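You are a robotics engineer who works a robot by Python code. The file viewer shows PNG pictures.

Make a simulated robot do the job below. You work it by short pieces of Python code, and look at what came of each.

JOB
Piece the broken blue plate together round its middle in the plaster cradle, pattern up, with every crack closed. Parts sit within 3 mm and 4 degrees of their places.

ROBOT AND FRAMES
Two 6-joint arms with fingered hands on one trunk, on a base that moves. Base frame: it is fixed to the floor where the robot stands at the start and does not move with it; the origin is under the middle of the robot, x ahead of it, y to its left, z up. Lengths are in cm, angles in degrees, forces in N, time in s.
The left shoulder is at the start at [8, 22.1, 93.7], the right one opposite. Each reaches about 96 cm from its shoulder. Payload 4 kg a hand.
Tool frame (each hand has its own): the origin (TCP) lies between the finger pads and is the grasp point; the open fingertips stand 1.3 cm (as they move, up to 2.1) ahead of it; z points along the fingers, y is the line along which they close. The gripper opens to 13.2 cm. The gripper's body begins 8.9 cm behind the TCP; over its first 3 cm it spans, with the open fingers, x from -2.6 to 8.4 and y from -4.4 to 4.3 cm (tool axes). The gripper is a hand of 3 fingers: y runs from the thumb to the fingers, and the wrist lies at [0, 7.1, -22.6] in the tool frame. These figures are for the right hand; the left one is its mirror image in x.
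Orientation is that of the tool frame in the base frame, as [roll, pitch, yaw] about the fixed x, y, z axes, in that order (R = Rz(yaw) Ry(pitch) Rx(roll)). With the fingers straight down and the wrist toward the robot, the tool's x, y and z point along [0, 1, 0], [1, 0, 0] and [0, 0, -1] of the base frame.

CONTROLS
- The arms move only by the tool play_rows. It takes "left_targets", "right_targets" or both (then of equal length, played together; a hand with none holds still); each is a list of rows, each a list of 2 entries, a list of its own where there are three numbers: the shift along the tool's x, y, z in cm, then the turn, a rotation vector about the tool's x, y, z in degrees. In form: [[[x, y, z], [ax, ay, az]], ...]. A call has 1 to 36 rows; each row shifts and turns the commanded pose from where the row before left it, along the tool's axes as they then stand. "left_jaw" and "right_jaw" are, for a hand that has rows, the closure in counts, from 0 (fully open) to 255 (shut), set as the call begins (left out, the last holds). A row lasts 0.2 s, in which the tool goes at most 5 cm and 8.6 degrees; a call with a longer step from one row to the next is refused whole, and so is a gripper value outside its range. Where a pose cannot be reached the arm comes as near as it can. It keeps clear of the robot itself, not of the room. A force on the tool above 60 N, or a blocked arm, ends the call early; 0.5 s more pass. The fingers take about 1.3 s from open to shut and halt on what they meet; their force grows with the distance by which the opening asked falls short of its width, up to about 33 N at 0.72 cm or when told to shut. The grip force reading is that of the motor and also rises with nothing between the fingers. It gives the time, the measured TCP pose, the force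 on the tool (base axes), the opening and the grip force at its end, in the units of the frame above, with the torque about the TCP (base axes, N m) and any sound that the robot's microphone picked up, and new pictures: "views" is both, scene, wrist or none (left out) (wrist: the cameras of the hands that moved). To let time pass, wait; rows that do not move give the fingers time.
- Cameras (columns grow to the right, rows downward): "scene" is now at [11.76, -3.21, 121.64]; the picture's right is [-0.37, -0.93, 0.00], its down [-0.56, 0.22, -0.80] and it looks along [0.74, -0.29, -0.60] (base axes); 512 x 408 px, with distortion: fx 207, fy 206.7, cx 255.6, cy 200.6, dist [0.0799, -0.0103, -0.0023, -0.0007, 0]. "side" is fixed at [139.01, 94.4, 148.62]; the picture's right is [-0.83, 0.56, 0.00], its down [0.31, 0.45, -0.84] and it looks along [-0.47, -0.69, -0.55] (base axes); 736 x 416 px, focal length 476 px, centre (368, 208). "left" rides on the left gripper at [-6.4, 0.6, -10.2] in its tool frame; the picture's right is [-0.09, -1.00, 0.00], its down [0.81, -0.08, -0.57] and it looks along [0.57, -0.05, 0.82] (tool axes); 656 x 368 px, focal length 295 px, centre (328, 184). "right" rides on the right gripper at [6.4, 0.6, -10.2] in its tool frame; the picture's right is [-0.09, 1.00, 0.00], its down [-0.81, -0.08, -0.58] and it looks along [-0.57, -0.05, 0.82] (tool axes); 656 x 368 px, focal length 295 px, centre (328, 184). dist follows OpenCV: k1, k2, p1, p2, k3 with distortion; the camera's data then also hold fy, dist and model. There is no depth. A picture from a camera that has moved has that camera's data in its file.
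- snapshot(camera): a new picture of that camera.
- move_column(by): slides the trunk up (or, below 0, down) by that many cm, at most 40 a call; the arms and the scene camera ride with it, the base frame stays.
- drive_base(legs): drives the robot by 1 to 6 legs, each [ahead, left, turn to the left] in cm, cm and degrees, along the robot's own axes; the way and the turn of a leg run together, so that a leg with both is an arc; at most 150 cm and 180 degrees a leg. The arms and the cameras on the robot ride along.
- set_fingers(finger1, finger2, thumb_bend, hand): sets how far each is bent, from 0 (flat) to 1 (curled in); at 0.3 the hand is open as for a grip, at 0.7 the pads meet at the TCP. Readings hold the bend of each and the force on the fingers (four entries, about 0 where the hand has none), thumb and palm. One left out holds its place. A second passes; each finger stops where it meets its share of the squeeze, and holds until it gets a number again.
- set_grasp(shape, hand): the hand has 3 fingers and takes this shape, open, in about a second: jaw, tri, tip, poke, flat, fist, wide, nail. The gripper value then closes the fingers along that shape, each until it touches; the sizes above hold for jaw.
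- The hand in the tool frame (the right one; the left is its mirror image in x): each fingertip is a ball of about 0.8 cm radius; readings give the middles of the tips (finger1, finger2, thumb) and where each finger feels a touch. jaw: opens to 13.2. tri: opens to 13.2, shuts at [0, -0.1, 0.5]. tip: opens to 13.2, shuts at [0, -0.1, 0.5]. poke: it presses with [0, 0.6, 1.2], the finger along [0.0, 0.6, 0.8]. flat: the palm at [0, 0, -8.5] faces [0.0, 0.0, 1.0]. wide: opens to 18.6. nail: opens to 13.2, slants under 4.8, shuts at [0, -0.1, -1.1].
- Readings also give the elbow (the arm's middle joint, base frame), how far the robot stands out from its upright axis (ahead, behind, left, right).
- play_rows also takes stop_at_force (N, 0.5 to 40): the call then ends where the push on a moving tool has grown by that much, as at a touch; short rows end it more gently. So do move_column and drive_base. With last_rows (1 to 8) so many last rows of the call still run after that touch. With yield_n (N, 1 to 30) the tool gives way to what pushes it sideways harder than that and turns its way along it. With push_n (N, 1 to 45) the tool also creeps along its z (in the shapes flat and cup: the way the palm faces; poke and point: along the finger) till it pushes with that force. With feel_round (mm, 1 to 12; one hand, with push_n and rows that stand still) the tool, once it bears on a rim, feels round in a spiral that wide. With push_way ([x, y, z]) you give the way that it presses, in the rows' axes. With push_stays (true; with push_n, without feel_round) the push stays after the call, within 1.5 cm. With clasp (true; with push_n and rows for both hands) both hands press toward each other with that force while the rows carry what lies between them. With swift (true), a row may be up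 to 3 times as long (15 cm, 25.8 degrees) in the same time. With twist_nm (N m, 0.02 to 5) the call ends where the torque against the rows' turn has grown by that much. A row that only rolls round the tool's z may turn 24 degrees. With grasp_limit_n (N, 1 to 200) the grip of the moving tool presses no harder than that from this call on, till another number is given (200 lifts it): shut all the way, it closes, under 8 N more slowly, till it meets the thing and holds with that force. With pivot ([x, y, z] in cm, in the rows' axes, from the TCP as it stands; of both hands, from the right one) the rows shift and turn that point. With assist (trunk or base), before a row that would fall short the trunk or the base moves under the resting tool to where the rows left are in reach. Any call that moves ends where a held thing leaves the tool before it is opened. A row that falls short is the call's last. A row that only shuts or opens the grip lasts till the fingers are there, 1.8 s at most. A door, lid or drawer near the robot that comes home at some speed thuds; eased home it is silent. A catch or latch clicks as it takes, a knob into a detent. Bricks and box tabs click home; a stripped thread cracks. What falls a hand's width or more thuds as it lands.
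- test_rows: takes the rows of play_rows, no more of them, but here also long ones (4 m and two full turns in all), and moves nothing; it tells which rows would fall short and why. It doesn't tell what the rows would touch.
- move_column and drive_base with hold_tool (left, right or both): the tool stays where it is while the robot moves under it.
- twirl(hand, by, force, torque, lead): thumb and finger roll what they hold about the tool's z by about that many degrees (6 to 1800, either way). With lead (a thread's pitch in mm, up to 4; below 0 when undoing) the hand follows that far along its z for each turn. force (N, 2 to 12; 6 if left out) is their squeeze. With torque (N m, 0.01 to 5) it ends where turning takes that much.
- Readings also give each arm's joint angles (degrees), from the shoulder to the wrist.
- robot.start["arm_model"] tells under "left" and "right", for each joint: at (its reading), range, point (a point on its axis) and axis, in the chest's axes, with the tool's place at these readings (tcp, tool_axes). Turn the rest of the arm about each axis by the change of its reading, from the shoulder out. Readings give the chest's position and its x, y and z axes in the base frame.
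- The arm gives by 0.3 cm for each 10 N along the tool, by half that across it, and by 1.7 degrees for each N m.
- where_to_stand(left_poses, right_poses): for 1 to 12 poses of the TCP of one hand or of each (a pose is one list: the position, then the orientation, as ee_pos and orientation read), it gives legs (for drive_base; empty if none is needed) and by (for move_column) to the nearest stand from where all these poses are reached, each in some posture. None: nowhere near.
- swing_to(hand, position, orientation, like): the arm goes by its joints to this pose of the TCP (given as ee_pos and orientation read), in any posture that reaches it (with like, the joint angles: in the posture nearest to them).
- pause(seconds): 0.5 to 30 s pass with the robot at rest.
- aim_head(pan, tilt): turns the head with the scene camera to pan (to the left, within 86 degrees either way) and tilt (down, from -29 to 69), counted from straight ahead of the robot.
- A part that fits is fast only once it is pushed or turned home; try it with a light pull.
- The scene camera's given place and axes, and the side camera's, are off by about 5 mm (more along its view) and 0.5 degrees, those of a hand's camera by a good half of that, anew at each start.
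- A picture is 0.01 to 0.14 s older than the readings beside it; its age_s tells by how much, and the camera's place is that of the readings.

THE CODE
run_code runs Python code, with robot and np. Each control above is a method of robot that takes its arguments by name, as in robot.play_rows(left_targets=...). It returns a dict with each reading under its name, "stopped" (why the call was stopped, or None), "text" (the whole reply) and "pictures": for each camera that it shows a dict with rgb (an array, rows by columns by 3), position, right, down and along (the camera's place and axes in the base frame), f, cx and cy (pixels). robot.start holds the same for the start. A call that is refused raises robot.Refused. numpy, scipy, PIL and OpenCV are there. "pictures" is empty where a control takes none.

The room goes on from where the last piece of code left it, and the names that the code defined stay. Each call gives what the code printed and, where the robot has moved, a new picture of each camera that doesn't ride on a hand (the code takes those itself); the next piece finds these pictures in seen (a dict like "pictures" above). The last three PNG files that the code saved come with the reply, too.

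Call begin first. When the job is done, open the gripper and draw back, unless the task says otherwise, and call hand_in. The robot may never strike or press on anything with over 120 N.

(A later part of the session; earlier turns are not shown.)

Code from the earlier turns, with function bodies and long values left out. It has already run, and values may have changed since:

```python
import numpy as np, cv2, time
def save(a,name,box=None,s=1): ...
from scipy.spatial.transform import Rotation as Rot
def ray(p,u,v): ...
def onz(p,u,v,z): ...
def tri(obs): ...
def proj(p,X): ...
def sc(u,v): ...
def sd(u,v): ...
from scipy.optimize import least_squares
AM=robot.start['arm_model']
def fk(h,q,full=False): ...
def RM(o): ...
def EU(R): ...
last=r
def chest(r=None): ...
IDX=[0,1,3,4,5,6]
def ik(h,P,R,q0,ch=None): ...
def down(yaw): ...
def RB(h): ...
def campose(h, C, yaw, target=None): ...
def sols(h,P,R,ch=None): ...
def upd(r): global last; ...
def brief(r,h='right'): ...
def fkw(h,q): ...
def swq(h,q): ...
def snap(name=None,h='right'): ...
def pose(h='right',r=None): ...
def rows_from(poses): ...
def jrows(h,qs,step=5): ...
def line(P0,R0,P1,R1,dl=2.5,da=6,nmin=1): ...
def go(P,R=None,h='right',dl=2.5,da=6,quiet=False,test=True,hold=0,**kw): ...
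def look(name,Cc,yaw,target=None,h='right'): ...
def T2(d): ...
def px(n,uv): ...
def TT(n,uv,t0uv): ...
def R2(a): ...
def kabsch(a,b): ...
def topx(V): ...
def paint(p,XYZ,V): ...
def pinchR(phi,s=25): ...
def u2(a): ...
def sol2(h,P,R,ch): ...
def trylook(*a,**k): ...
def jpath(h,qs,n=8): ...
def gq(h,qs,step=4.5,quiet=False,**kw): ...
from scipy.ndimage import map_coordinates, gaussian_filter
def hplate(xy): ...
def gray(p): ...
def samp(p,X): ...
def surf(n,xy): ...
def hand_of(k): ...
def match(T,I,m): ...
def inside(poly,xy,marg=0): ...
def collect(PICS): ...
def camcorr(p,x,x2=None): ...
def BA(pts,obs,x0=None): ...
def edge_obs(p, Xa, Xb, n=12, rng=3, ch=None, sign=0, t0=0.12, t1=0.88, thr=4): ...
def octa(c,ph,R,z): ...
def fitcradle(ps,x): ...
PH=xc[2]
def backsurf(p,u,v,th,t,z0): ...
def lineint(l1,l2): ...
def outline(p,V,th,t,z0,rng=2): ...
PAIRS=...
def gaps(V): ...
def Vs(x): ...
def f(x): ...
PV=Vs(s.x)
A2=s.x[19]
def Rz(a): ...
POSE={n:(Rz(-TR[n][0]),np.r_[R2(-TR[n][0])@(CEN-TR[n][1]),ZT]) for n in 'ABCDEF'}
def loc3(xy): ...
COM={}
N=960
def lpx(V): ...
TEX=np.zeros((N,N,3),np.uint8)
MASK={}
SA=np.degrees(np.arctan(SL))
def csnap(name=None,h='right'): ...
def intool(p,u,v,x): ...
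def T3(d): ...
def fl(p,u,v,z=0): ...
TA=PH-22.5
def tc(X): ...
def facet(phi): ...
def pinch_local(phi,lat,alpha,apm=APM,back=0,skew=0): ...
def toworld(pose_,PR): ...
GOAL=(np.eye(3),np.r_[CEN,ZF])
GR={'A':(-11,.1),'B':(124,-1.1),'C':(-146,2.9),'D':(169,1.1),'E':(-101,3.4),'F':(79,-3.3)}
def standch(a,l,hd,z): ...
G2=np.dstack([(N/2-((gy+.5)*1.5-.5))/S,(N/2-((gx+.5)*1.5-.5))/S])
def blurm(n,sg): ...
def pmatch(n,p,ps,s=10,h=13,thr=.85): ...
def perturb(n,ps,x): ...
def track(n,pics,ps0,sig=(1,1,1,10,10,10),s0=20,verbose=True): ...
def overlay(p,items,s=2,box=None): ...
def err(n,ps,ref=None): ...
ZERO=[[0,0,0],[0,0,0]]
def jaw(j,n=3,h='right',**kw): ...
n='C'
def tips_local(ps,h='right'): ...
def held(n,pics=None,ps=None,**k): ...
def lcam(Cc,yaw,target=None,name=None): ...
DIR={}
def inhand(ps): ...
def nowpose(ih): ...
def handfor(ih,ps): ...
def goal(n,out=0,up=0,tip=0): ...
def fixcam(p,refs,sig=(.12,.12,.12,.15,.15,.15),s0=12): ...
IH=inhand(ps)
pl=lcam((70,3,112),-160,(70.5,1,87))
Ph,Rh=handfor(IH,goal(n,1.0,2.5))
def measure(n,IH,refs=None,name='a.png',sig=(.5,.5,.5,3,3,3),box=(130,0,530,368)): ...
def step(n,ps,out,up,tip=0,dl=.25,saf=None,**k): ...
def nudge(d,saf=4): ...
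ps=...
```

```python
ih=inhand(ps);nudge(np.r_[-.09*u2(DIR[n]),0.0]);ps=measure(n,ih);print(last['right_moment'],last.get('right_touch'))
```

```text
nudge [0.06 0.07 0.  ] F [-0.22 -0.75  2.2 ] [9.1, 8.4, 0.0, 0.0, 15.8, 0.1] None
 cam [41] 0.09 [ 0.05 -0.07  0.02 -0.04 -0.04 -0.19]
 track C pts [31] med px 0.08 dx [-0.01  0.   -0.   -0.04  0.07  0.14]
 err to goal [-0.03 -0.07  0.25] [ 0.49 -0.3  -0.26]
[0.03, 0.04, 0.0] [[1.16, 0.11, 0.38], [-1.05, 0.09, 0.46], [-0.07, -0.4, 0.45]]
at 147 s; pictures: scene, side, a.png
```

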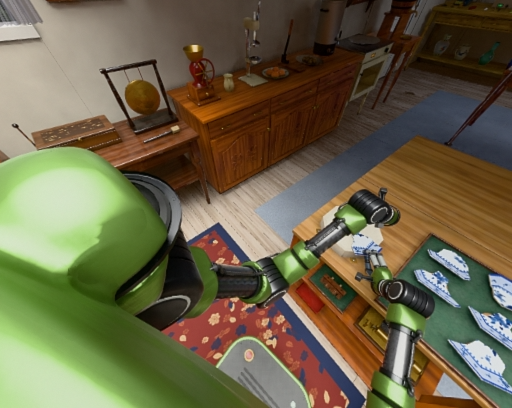

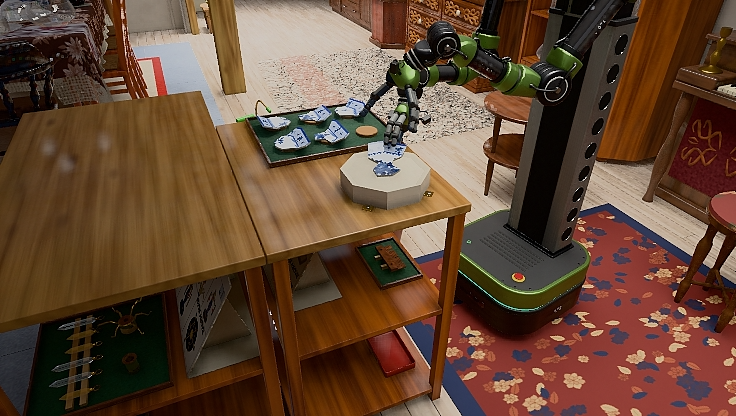

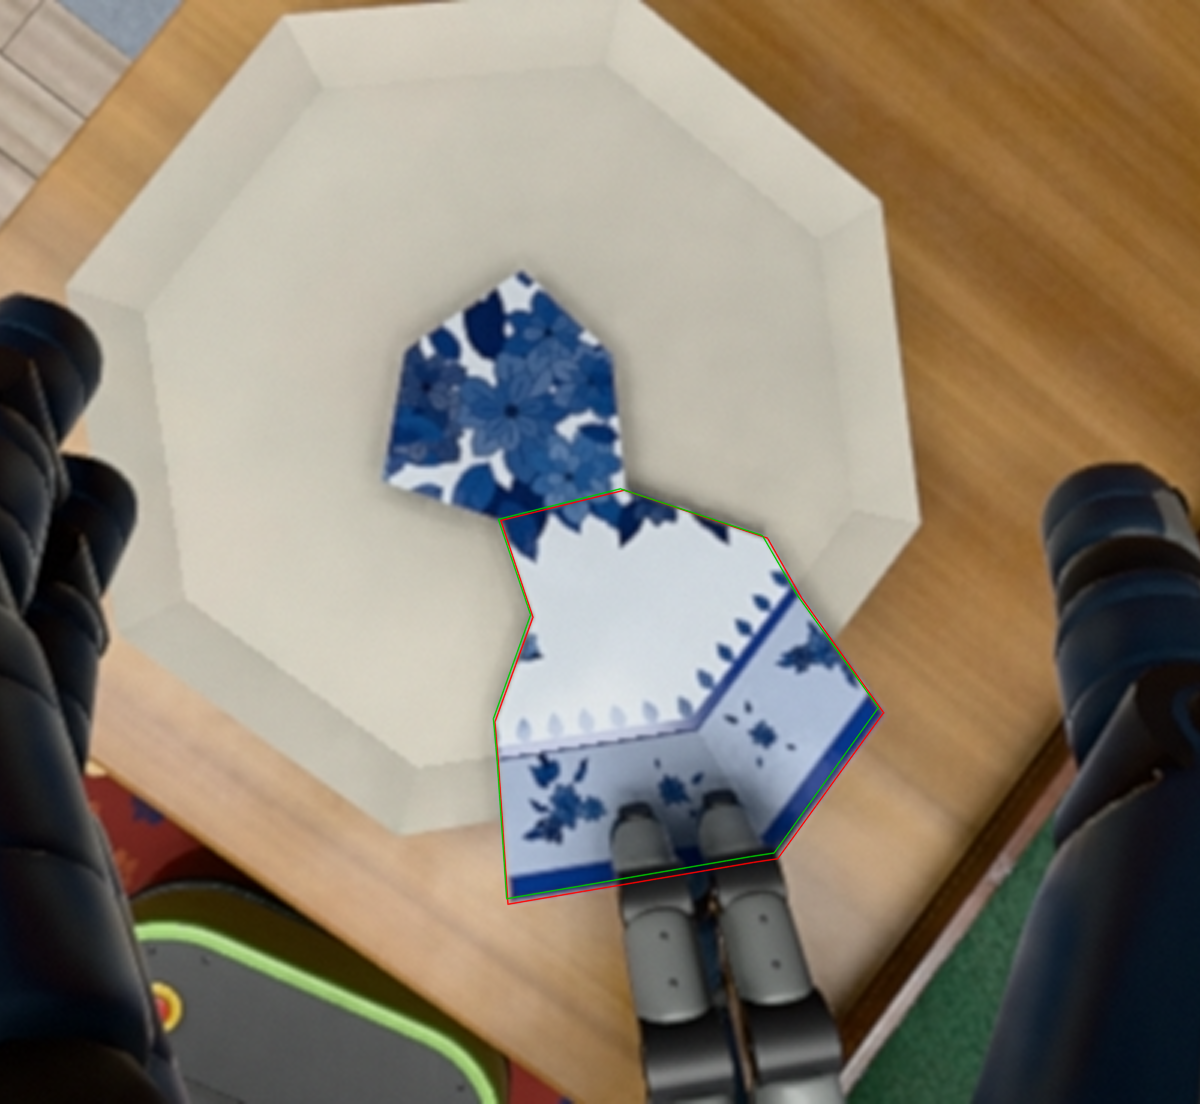

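```python
def release(n,back=3.2):
    jaw(238,n=3,grasp_limit_n=16);jaw(226,n=3)
    ph=PH+22.5+45*facet(GR[n][0]);out=GOAL[0]@np.r_[u2(ph)*np.cos(np.radians(24)),np.sin(np.radians(24))]
    go(pose()[0]+out*back,pose()[1],dl=.5,quiet=True)
nudge([0,0,.05])
release(n)
p1=fixcam(csnap(None,'left'),[('M',GOAL)]);pr=fixcam(csnap(),[('M',GOAL)]) if 0 else None
ps=track(n,[p1],GOAL,sig=(.5,.5,.5,3,3,3));print(err(n,ps))
go(pose()[0]+[-1,-4,6],pose()[1],quiet=True)
p2=fixcam(lcam((62,9,108),-175,(70,0,87)),[('M',GOAL)]);p3=fixcam(lcam((72,-9,108),-170,(70,0,87)),[('M',GOAL)])
for pp in ([p2],[p3],[p1,p2,p3]): ps=track(n,pp,GOAL,sig=(.5,.5,.5,3,3,3));print(err(n,ps))
save(np.hstack([overlay(p2,[],3,(190,30,490,368)),overlay(p3,[],3,(190,30,490,368))]),'a.png')
```

```text
nudge [0, 0, 0.05] F [-0.58 -1.27  2.64] [9.2, 8.4, 0.1, 0.1, 15.7, 0.0] None
jaw 238 0.94 0.1 [[1.23, 1.17, 0.52], [-1.2, 1.18, 0.5], [0.07, -1.43, 0.43]] [0.1, 0.1, 0.0, 0.0, 0.1, 0.0] [0.2, -0.1, 0.9] None
jaw 226 1.62 0.1 [[1.18, 1.44, 0.51], [-1.15, 1.58, 0.49], [0.04, -1.68, 0.35]] [0.1, 0.0, 0.1, 0.0, 0.0, 0.0] [0.0, 0.2, -0.3] None
 cam [41] 0.09 [ 0.05 -0.07  0.02 -0.04 -0.04 -0.19]
 track C pts [38] med px 0.07 dx [-0.03 -0.07  0.21  0.07  0.62 -0.36]
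(array([-0.03, -0.07,  0.21]), array([ 0.07,  0.62, -0.36]))
 cam [41] 0.09 [-0.1  -0.02  0.18 -0.01 -0.01 -0.13]
 cam [29] 0.07 [ 0.06 -0.04 -0.02 -0.03 -0.04 -0.11]
 track C pts [45] med px 0.07 dx [-0.12  0.    0.26 -0.07  0.99 -0.46]
(array([-0.12,  0.  ,  0.26]), array([-0.07,  0.99, -0.46]))
 track C pts [33] med px 0.06 dx [-0.04 -0.15  0.18 -0.57  0.   -0.39]
(array([-0.04, -0.15,  0.18]), array([-0.57,  0.  , -0.39]))
 track C pts [38, 45, 32] med px 0.16 dx [-0.06 -0.12  0.06 -0.36  0.35 -0.23]
(array([-0.06, -0.12,  0.06]), array([-0.36,  0.35, -0.23]))
at 158 s; pictures: scene, side, a.png
```

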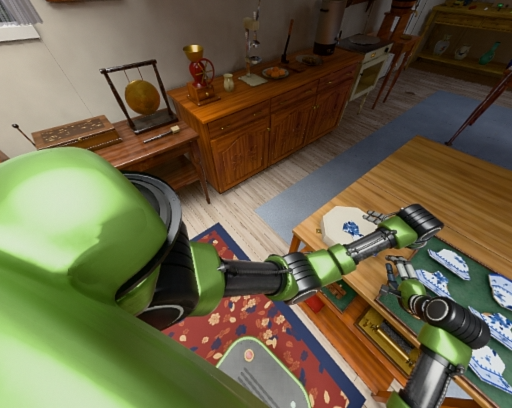

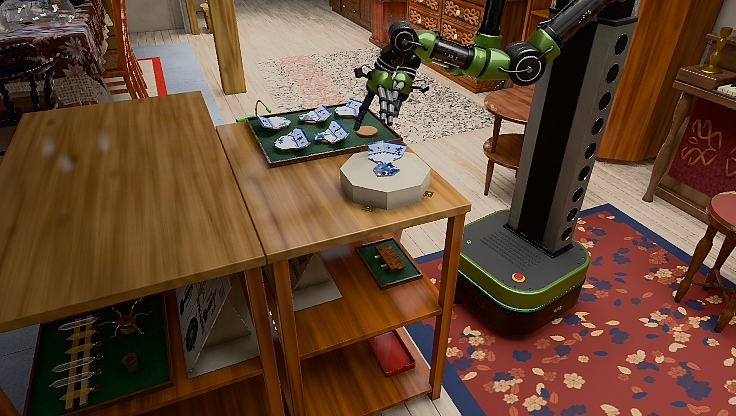

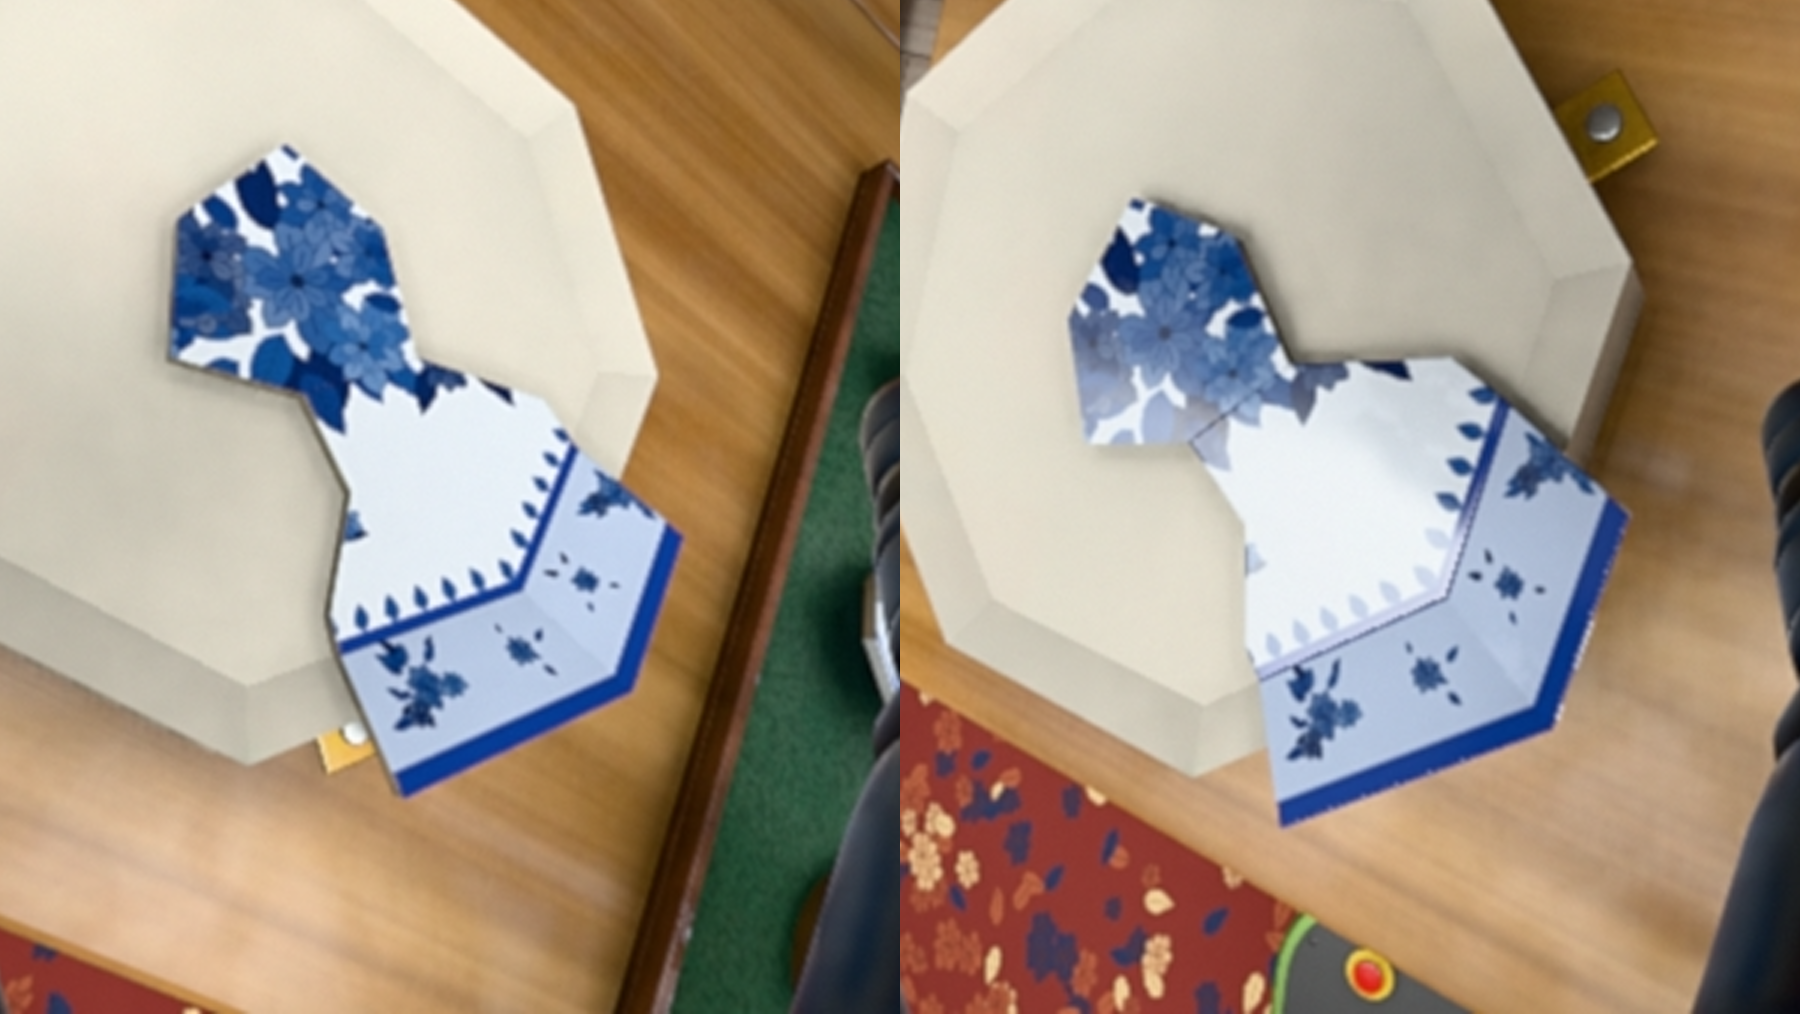

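```python
def joint(pics,poses,kfix=None,camsig=(.1,.1,.1,.15,.15,.15),verbose=True,s0=8):
    ns=list(poses);ms=[]
    for a,p in enumerate(pics):
        for m,ps_ in [('M',GOAL)]+list(poses.items()):
            L,U=pmatch(m,p,ps_,s0)
            if len(L): ms.append((a,m,L,U))
    nc=len(pics)
    def un(x): return [camcorr(p,np.zeros(6),x[6*a:6*a+6]) for a,p in enumerate(pics)],{m:perturb(m,poses[m],x[6*(nc+b):6*(nc+b)+6]) for b,m in enumerate(ns)}
    def f(x):
        cs,pp=un(x);pp['M']=GOAL;k=1+x[-1]/100
        r=[((proj(cs[a],(L*(1 if m=='M' else k))@pp[m][0].T+pp[m][1])-U)/.15).ravel() for a,m,L,U in ms]
        return np.concatenate(r+[x[:6*nc]/np.tile(camsig,nc),x[6*nc:-1]/3,[x[-1]/(2 if kfix is None else 1e-3)]])
    x=np.zeros(6*(nc+len(ns))+1)
    for fs in (8,1): so=least_squares(f,x,loss='cauchy',f_scale=fs);x=so.x
    cs,pp=un(x)
    if verbose:
        print('scale %',x[-1].round(2),'med px',round(np.median(np.abs(so.fun))*.15,3),'cams',x[:6*nc].reshape(-1,6).round(2).tolist())
        for m in ns: print(' ',m,*err(m,pp[m]))
    return cs,pp
_=joint([p1,p2,p3],{'C':ps})
```

```text
scale % 0.6 med px 0.073 cams [[-0.03, 0.02, -0.0, -0.04, -0.05, -0.07], [-0.11, 0.01, -0.09, -0.03, -0.33, -0.01], [0.08, -0.02, -0.03, 0.07, 0.18, 0.03]]
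  C [-0.03 -0.06  0.03] [-0.32  0.36 -0.35]
at 158 s; pictures: none, as the robot has not moved
```

```python
KS=1.006;A1=9.68;A2=A2*KS
Maff=np.array([[KS,0,N/2*(1-KS)],[0,KS,N/2*(1-KS)]])
T2_=cv2.warpAffine(TEX,Maff,(N,N),flags=cv2.INTER_CUBIC);TEXn=TEX.copy()
for m in 'ABCDEF':
    MASK[m]=cv2.warpAffine(MASK[m],Maff,(N,N),flags=cv2.INTER_NEAREST);TEXn[MASK[m]>0]=T2_[MASK[m]>0]
    POSE[m]=(POSE[m][0],POSE[m][1]-POSE[m][0]@np.r_[COM[m]*(KS-1),0]);PV[m]=PV[m]*KS;COM[m]=COM[m]*KS
TEXn[MASK['M']>0]=TEX[MASK['M']>0]
TG=cv2.resize(TEXn[...,:2].astype(np.float32).mean(-1),(640,640),interpolation=cv2.INTER_AREA);G23=loc3(G2)
MK={m:cv2.erode(cv2.resize(MASK[m],(640,640),interpolation=cv2.INTER_NEAREST),np.ones((5,5))) for m in MASK}
FT={m:cv2.goodFeaturesToTrack(gaussian_filter(TG,1.2),45,.01,10,mask=cv2.erode(MK[m],np.ones((7,7))),blockSize=9)[:,0].astype(int) for m in MK}
print(gaps(PV).mean(1),A2)
cs,pp=joint([p1,p2,p3],{'C':ps});PLACED={'C':pp['C']}
APM=12.0
def margin(h,q):
    rg=np.array(AM[h]['range'])[IDX];return np.minimum(q[IDX]-rg[:,0],rg[:,1]-q[IDX]).min()
def best(h,P,R,ch):
    c_,C_=ch;b=(None,-99)
    for g in [[0,30,0,70,0,-80,110],[0,30,0,70,0,-80,-110]]:
        q,e=ik(h,P,R,g,ch);mg=margin(h,q) if e<.05 else -e
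        if mg>b[1]: b=(q,mg)
        if mg>0: break
    return b
def show(b): return (b[0][IDX].round().astype(int).tolist() if b[1]>0 else 'x')
GR={'A':(-11,.15),'B':(124,-1.1),'C':(-146,2.9),'D':(169,1.1),'E':(-101,3.4),'F':(79,-3.3)}
for stn in [(14,0,0,137),(22,0,0,137),(22,-5,0,137),(22,5,-15,137),(22,15,-15,137)]:
    ch=standch(*stn);print(stn)
    for m,h in [('B','left'),('F','left'),('A','left'),('E','right'),('D','right')]:
        print('   ',m,h,show(best(h,*toworld(POSE[m],pinch_local(*GR[m],45)),ch)),show(best(h,*toworld(GOAL,pinch_local(*GR[m],18)),ch)))
```

```text
[-0.06 -0.08 -0.01 -0.08 -0.02 -0.06 -0.07 -0.06 -0.03 -0.07 -0.06 -0.07 -0.05 -0.01 -0.07 -0.03 -0.03 -0.1  -0.1  -0.05 -0.07] 13.012486643284971
scale % 0.08 med px 0.072 cams [[-0.03, 0.02, -0.0, -0.03, -0.06, -0.07], [-0.11, 0.01, -0.09, -0.02, -0.33, -0.01], [0.09, -0.01, -0.02, 0.05, 0.21, 0.04]]
  C [-0.03 -0.05  0.02] [-0.17  0.33 -0.37]
(14, 0, 0, 137)
    B left [-43, 23, 79, -3, -98, 44] [35, -8, 109, 31, -94, -76]
    F left [-66, 49, 33, -5, -83, 93] [28, 35, 50, 28, -100, -117]
    A left [-34, 41, 49, -2, -85, 31] x
    E right [-6, 7, 101, -4, -105, 48] [-9, 23, 70, 32, -88, -81]
    D right x [-67, 6, 93, -29, -86, 65]
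(22, 0, 0, 137)
    B left [-50, 14, 92, -4, -103, 50] [45, -18, 117, 32, -98, -85]
    F left [-73, 41, 49, -5, -91, 100] [32, 21, 72, 28, -110, -116]
    A left [-39, 27, 71, -3, -95, 35] x
    E right [-7, -5, 114, -4, -106, 49] [-11, 10, 88, 31, -92, -76]
    D right x [-77, 3, 97, -31, -92, 74]
(22, -5, 0, 137)
    B left [-45, 8, 99, -4, -104, 46] [52, -12, 112, 32, -103, -90]
    F left [-72, 31, 67, -5, -98, 98] [37, 26, 64, 27, -109, -122]
    A left [-35, 22, 79, -3, -98, 31] x
    E right [-15, -4, 113, -4, -107, 57] [-17, 12, 86, 30, -88, -71]
    D right x [-79, 10, 88, -31, -91, 76]
(22, 5, -15, 137)
    B left [-42, 11, 95, -4, -104, 57] [67, -26, 123, 32, -100, -92]
    F left [-64, 42, 46, -5, -90, 105] [49, 12, 86, 29, -114, -115]
    A left [-29, 23, 79, -3, -98, 41] x
    E right [-16, 4, 105, -4, -105, 43] [-21, 19, 76, 32, -91, -83]
    D right x [-82, 0, 100, -29, -87, 65]
(22, 15, -15, 137)
    B left [-48, 25, 75, -4, -98, 63] [42, -37, 128, 31, -83, -74]
    F left x [37, 5, 95, 31, -110, -104]
    A left [-36, 37, 56, -4, -89, 48] x
    E right [-2, 5, 103, -3, -104, 29] [-9, 19, 76, 32, -97, -92]
    D right x [-75, -13, 114, -27, -84, 59]
at 158 s; pictures: none, as the robot has not moved
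```

```python
go(pose('left')[0]+[-3,8,10],pose('left')[1],'left',quiet=True)
qpark=np.array([72,8,0,118,0,-88,0.])
go(pose()[0]+[-3,-6,7],pose()[1],quiet=True)
jpath('right',[last['right_joint angles'],qpark],5)
gq('right',[qpark])
def base(): return np.array(last['robot x, y, heading'])
def drive_to(a,l,hd,via=()):
    b=base().copy();legs=[]
    for a_,l_,h_ in list(via)+[(a,l,hd)]:
        xy=a_*u2(TA)+l_*u2(TA+90);d=R2(-b[2])@(xy-b[:2]);dh=TA+h_-b[2]
        if abs(dh)>.3 and np.linalg.norm(d)>.5: legs+=[[float(d[0]),float(d[1]),0.],[0.,0.,float(dh)]]
        else: legs.append([float(d[0]),float(d[1]),float(dh) if abs(dh)>.3 else 0.])
        b=np.r_[xy,TA+h_]
    print(np.round(legs,1).tolist());upd(robot.drive_base(legs=legs));b=base();print('base',b,tc(b),b[2]-TA,last['stopped'])
upd(robot.aim_head(pan=0,tilt=55))
drive_to(16,0,0)
brief(last,'left');brief(last)
```

```text
tcp [ 58. -17. 102.] elb [ 12. -23.  99.] wr [ 42. -27. 116.]
  tcp [ 60. -31. 103.] elb [ 13. -24.  99.] wr [ 41. -35. 117.]
  tcp [ 57. -46. 103.] elb [ 13. -26. 100.] wr [ 38. -42. 117.]
  tcp [ 50. -59. 104.] elb [ 13. -27. 100.] wr [ 33. -49. 117.]
  tcp [ 40. -71. 104.] elb [ 12. -29. 100.] wr [ 27. -55. 117.]
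  tcp [ 26. -79. 105.] elb [ 11. -31. 100.] wr [ 20. -59. 117.]
Traceback (most recent call last):
  File "code50", line 6, in <module>
    gq('right',[qpark])
    ~~^^^^^^^^^^^^^^^^^
  File "code24", line 4, in gq
    assert max(np.linalg.norm(x[0]) for x in rw)<5 and max(np.linalg.norm(x[1]) for x in rw)<8.6
           ^^^^^^^^^^^^^^^^^^^^^^^^^^^^^^^^^^^^^^^^^^^^^^^^^^^^^^^^^^^^^^^^^^^^^^^^^^^^^^^^^^^^^
AssertionError
at 161 s; pictures: scene, side
```

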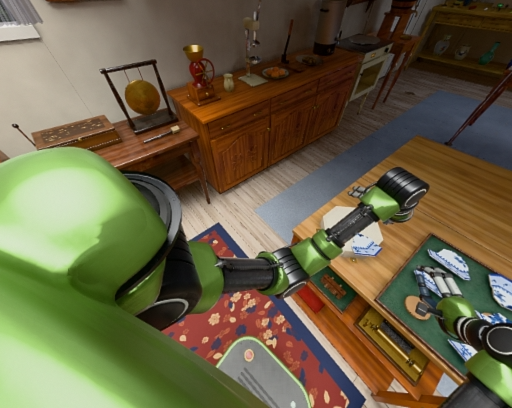

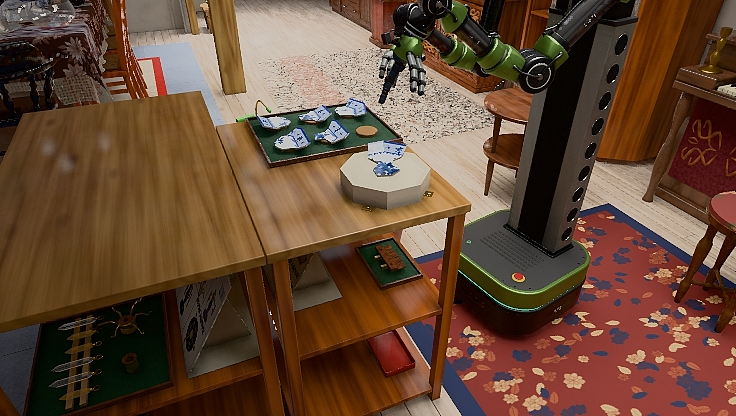

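```python
def gq(h,qs,dl=3,da=6,quiet=False,**kw):
    step=6
    while True:
        rw=jrows(h,[last[h+'_joint angles']]+list(qs),step)
        if max(np.linalg.norm(x[0]) for x in rw)<dl and max(np.linalg.norm(x[1]) for x in rw)<da: break
        step*=.85
    for i in range(0,len(rw),36):
        tt=robot.test_rows(**{h+'_targets':rw[i:i+36]})['text']
        if 'every row is in reach' not in tt: raise RuntimeError(tt)
        upd(robot.play_rows(**{h+'_targets':rw[i:i+36]},**kw))
        if last['stopped']: raise RuntimeError(last['stopped'])
    if not quiet: brief(last,h)
gq('right',[qpark])
def base(): return np.array(last['robot x, y, heading'])
def drive_to(a,l,hd,via=()):
    b=base().copy();legs=[]
    for a_,l_,h_ in list(via)+[(a,l,hd)]:
        xy=a_*u2(TA)+l_*u2(TA+90);d=R2(-b[2])@(xy-b[:2]);dh=TA+h_-b[2]
        if np.linalg.norm(d)>.5: legs.append([float(d[0]),float(d[1]),0.])
        if abs(dh)>.3: legs.append([0.,0.,float(dh)])
        b=np.r_[xy,TA+h_]
    print(np.round(legs,1).tolist());upd(robot.drive_base(legs=legs));b=base();print('base',b,tc(b),b[2]-TA,last['stopped'])
upd(robot.aim_head(pan=0,tilt=55))
drive_to(16,0,0)
brief(last,'left');brief(last)
```

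```text
t 168.0 stopped None | pos [26.69, -78.52, 105.62] [102.4, 0.1, 18.0] F [-0.1, -0.9, -0.6] w 1.6 gf 0.0 q [71.7, 7.8, 0.0, 118.3, -0.3, -88.3, 0.3]
[[16.1, -2.7, 0.0], [0.0, 0.0, -10.8]]
base [ 15.9   -2.97 -11.  ] [16.2 -0. ] -0.43298532095019304 None
t 172.5 stopped None | pos [84.07, -12.12, 106.65] [149.9, 27.8, 156.3] F [-0.9, -0.8, -0.3] w 13.2 gf 0.1 q [-23.3, 34.3, 0.0, 95.3, 5.0, -100.4, 100.2]
t 172.5 stopped None | pos [27.31, -84.8, 105.72] [102.4, 0.1, 7.2] F [0.9, 0.4, 0.7] w 1.6 gf 0.0 q [71.7, 7.7, 0.0, 118.3, -0.2, -88.4, 0.2]
at 172 s; pictures: scene, side
```

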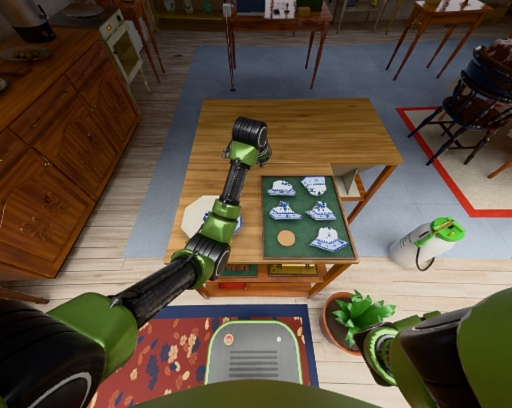

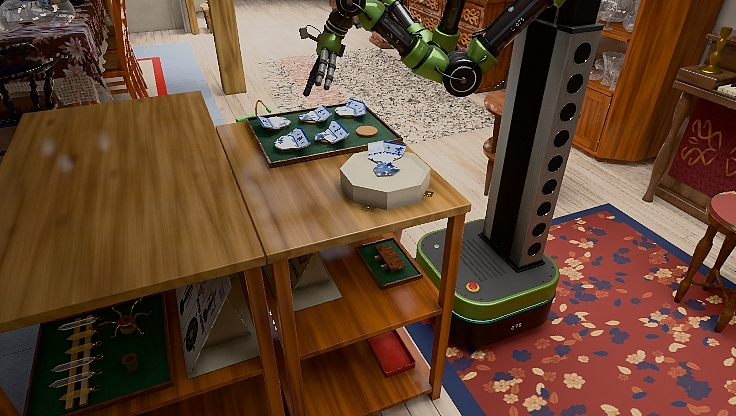

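```python
H='left';K='right'
def cam(h,Cc,yaw,target=None,name=None,joint_=False):
    P_,R_=campose(h,np.array(Cc,float),yaw,target)
    if joint_:
        q,e=ik(h,P_,R_,last[h+'_joint angles']);assert e<.05;gq(h,[q],quiet=True)
    go(P_,R_,h,hold=2,quiet=True);return csnap(name,h)
pl=cam('left',(66,-24,110),160,(70,-30,85))
for m in 'ABEF': ps=track(m,[pl],POSE[m],sig=(2,2,.2,.2,.2,3),s0=30)
save(overlay(pl,[(m,POSE[m],(255,0,0)) for m in 'ABDEF']),'a.png')
```

```text
track A pts [43] med px 0.09 dx [ 0.13 -0.05 -0.27 -0.06  0.48  0.08]
 track B pts [45] med px 0.06 dx [ 0.06 -0.06 -0.27  0.04  0.12  0.11]
 track E pts [36] med px 0.08 dx [ 0.06 -0.16 -0.23  0.16  0.16  0.23]
 track F pts [6] med px 0.07 dx [-0.21 -0.4  -0.63  0.03  0.01  0.54]
at 175 s; pictures: scene, side, a.png
```

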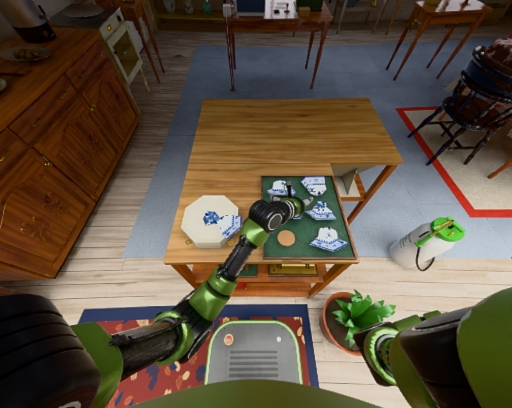

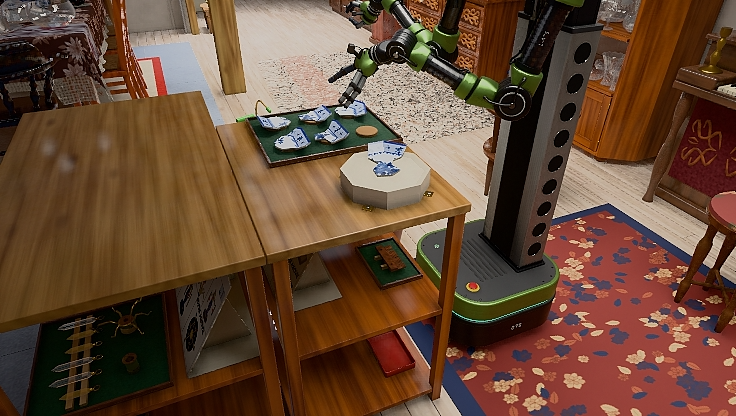

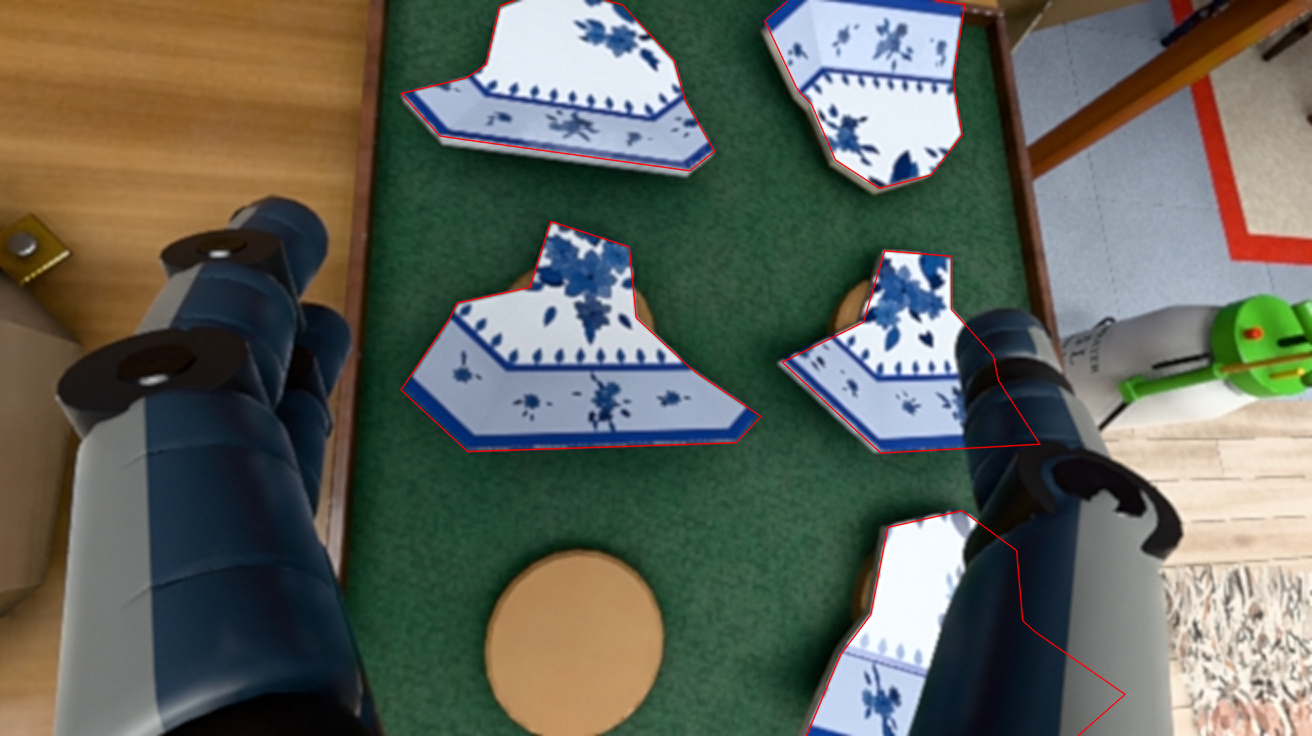

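```python
pv=[pl,cam('left',(58,-32,106),150,(72,-32,85)),cam('left',(74,-18,107),175,(72,-32,85)),cam('left',(72,-38,108),160,(70,-33,85))]
def joint2(pics,poses,camsig=(.07,.07,.07,.15,.15,.15)):
    ns=list(poses);ms=[]
    for a,p in enumerate(pics):
        for m,ps_ in poses.items():
            L,U=pmatch(m,p,ps_,10)
            if len(L)>6: ms.append((a,m,L,U))
    nc=len(pics);nb=len(ns)
    def un(x): return [camcorr(p,np.zeros(6),x[6*a:6*a+6]) for a,p in enumerate(pics)],{m:perturb(m,poses[m],x[6*(nc+b):6*(nc+b)+6]) for b,m in enumerate(ns)}
    def f(x):
        cs,pp=un(x)
        r=[((proj(cs[a],(loc3(COM[m])+(L-loc3(COM[m]))*(1+x[-nb+ns.index(m)]/100))@pp[m][0].T+pp[m][1])-U)/.15).ravel() for a,m,L,U in ms]
        return np.concatenate(r+[x[:6*nc]/np.tile(camsig,nc),x[6*nc:]/3])
    x=np.zeros(6*(nc+nb)+nb)
    for fs in (8,1): so=least_squares(f,x,loss='cauchy',f_scale=fs);x=so.x
    print([(a,m,len(L)) for a,m,L,U in ms]);print('scales',dict(zip(ns,x[-nb:].round(2))),'med',np.median(np.abs(so.fun))*.15);print(x[:6*nc].reshape(-1,6));print(x[6*nc:-nb].reshape(-1,6));return un(x)
_=joint2(pv,{m:POSE[m] for m in 'ABDEF'})
```

```text
[(0, 'A', 43), (0, 'B', 45), (0, 'D', 45), (0, 'E', 36), (1, 'A', 40), (1, 'B', 45), (1, 'D', 45), (1, 'E', 39), (1, 'F', 7), (2, 'A', 36), (2, 'B', 45), (2, 'D', 45), (2, 'E', 45), (2, 'F', 33), (3, 'A', 31), (3, 'B', 44), (3, 'E', 26), (3, 'F', 8)]
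scales {'A': np.float64(-1.21), 'B': np.float64(-1.17), 'D': np.float64(-1.35), 'E': np.float64(-1.07), 'F': np.float64(-1.09)} med 0.07979547251139252
[[-0.01  0.03  0.07  0.11 -0.05 -0.  ]
 [ 0.2  -0.02  0.17  0.06  0.09 -0.01]
 [-0.11  0.02 -0.05 -0.05 -0.04 -0.03]
 [ 0.02 -0.02 -0.03 -0.11 -0.04 -0.01]]
[[-0.08  0.09  0.12  0.1   0.54  0.12]
 [-0.    0.06  0.14  0.18  0.63  0.08]
 [-0.04  0.19  0.1  -0.05 -0.24  0.11]
 [ 0.05  0.14  0.11  0.29  0.39  0.15]
 [ 0.11  0.11  0.11  0.14  0.63  0.07]]
at 182 s; pictures: scene, side
```

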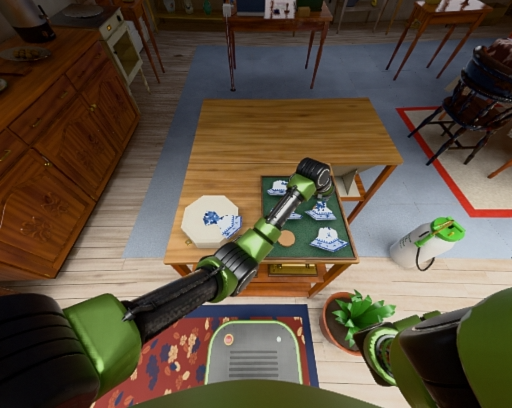

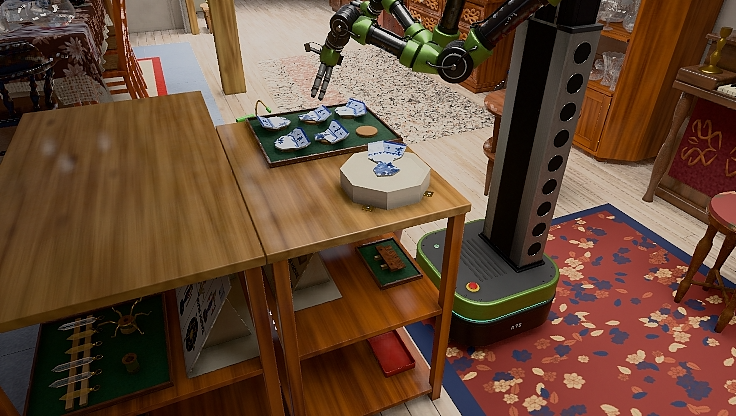

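```python
def mv(h,frm,to,dl=.4,da=2,hold=2,saf=None,test=True,**kw):
    rw=rows_from(line(frm[0],frm[1],to[0],to[1],dl,da))+[ZERO]*hold
    if test:
        tt=robot.test_rows(**{h+'_targets':rw[:36]})['text']
        if 'every row is in reach' not in tt: raise RuntimeError(tt)
    assert len(rw)<=36
    if saf: kw['stop_at_force']=saf
    upd(robot.play_rows(**{h+'_targets':rw},**kw))
    print(' mv',last[h+'_ee_pos'],'F',last.get(h+'_mean force',last[h+'_contact_force']),'fing',last[h+'_finger forces'],last['stopped'])
    if last['stopped']: raise RuntimeError(last['stopped'])
    return to
def tipsl(ps,PR,h):
    T=np.array(last[h+'_fingertips'])@PR[1].T+PR[0];L=(T-ps[1])@ps[0];hh_,k,ap=hplate(L[:,:2])
    print(' tips ap',ap.round(2),'off',((L[:,2]-hh_+.25)*np.cos(np.radians(SA))).round(2))
def prepick(n,h,al=45,al0=34,via=(),up=8):
    P1,R1=toworld(POSE[n],pinch_local(*GR[n],al0,APM,back=3));P1=P1+[0,0,up]
    q,mg=best(h,P1,R1,chest());assert mg>0,mg
    qs=[np.array(last[h+'_joint angles'])]+list(via)+[q]
    zs=[fkw(h,a+(b-a)*s)[0][2] for a,b in zip(qs[:-1],qs[1:]) for s in np.linspace(0,1,12)];print('path min z',min(zs));assert min(zs)>min(93,zs[0]-.5)
    gq(h,qs[1:],**{h+'_jaw':226})
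    P,R=toworld(POSE[n],pinch_local(*GR[n],al,APM,back=3))
    go(P+[0,0,.4],R,h,dl=1,da=3,hold=3)
    p=csnap(None,h);ps=track(n,[p],POSE[n],sig=(.3,.3,.3,.25,.25,.5));save(overlay(p,[(n,ps,(255,0,0))]),'a.png');print(last[h+'_grip_width'])
    return ps
n='B';psp=prepick(n,'left')
```

```text
path min z 95.13067359375836
t 185.9 stopped None | pos [65.2, -25.78, 95.31] [124.0, 0.0, 80.8] F [-1.2, -0.2, 0.5] w 1.65 gf 0.0 q [-50.1, 16.3, 0.0, 99.9, -13.0, -105.7, 47.1]
t 188.2 stopped None | pos [65.26, -25.79, 87.62] [134.8, 0.1, 80.9] F [0.1, 0.4, 0.2] w 1.65 gf 0.1 q [-46.7, 17.8, 0.0, 88.8, -3.8, -103.0, 47.5]
 track B pts [27] med px 0.09 dx [-0.07  0.12 -0.19 -0.    0.08  0.12]
1.65
at 188 s; pictures: scene, side, a.png
```

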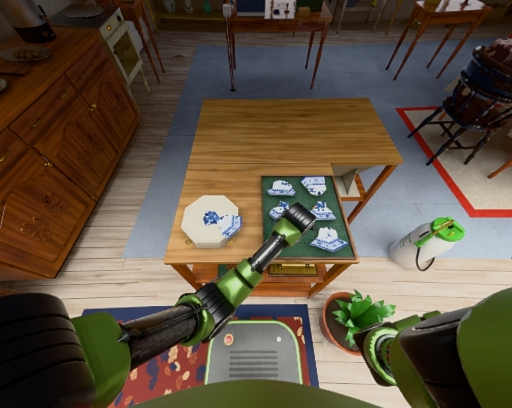

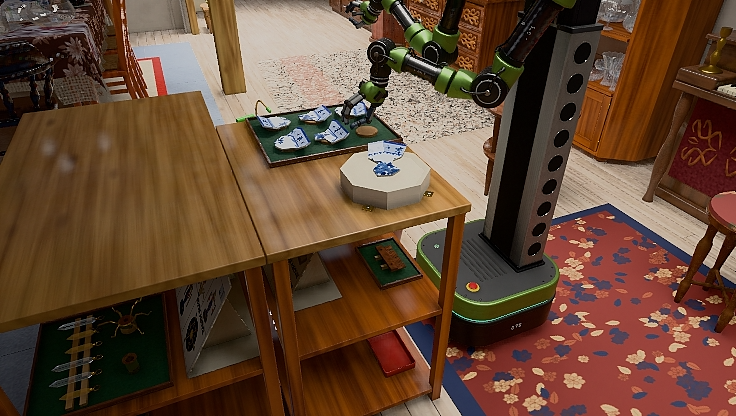

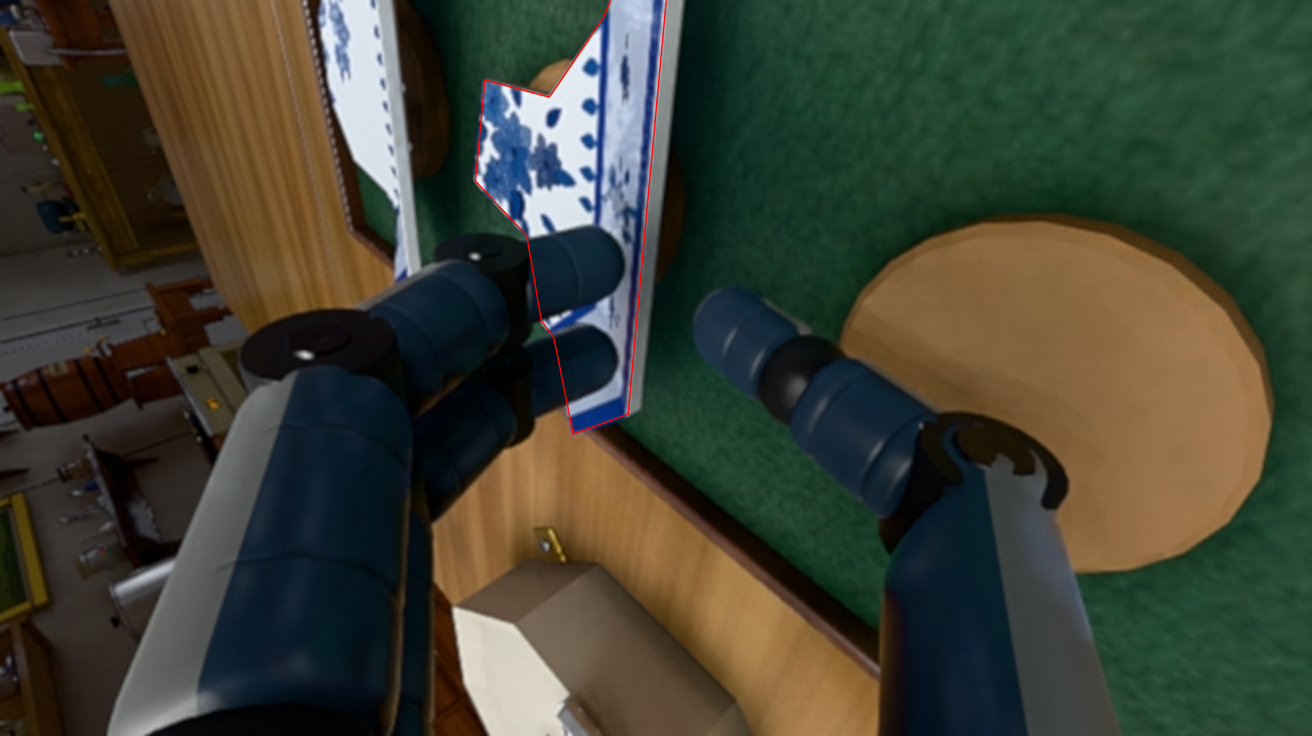

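```python
def balls(im,p,h,s,box):
    P,R=pose(h)
    for t in np.array(last[h+'_fingertips'])@R.T+P:
        u=(proj(p,t)+.5)*s-.5-np.array(box[:2])*s;cv2.circle(im,tuple(u.round().astype(int).tolist()),int(.82/((t-p['position'])@p['along'])*295*s),(0,255,0),1,cv2.LINE_AA)
    return im
BX=(180,0,480,300)
def view(n,h,ps):
    p=csnap(None,h);return balls(overlay(p,[(n,ps,(255,0,0))],3,BX).copy(),p,h,3,BX)
def insert(n,h,ps,al=45,dz=.08):
    cur=pose(h);ims=[]
    for bk in (2.6,1.3,0):
        P,R=toworld(ps,pinch_local(*GR[n],al,APM,back=bk));cur=mv(h,cur,(P+[0,0,dz],R),dl=.35,saf=3 if bk<2 else None);tipsl(ps,pose(h),h)
        if bk<2: ims.append(view(n,h,ps))
    save(np.hstack(ims),'a.png');return cur
cur=insert(n,'left',psp,dz=.12)
```

```text
mv [65.41, -25.67, 87.02] F [-0.18, -0.05, -0.2] fing [0.0, 0.0, 0.0, 0.0, 0.1, 0.0] None
 tips ap [13.23 13.29 15.55] off [ 1.55  1.54 -1.42]
 mv [66.68, -25.91, 86.34] F [0.3, 0.31, 0.22] fing [0.1, 0.1, 0.0, 0.1, 0.1, 0.1] None
 tips ap [11.94 12.   14.26] off [ 1.52  1.51 -1.45]
 mv [67.7, -26.08, 85.76] F [0.04, -0.06, 0.14] fing [0.0, 0.0, 0.0, 0.0, 0.0, 0.1] None
 tips ap [10.9  10.96 13.23] off [ 1.46  1.45 -1.51]
at 192 s; pictures: scene, side, a.png
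```

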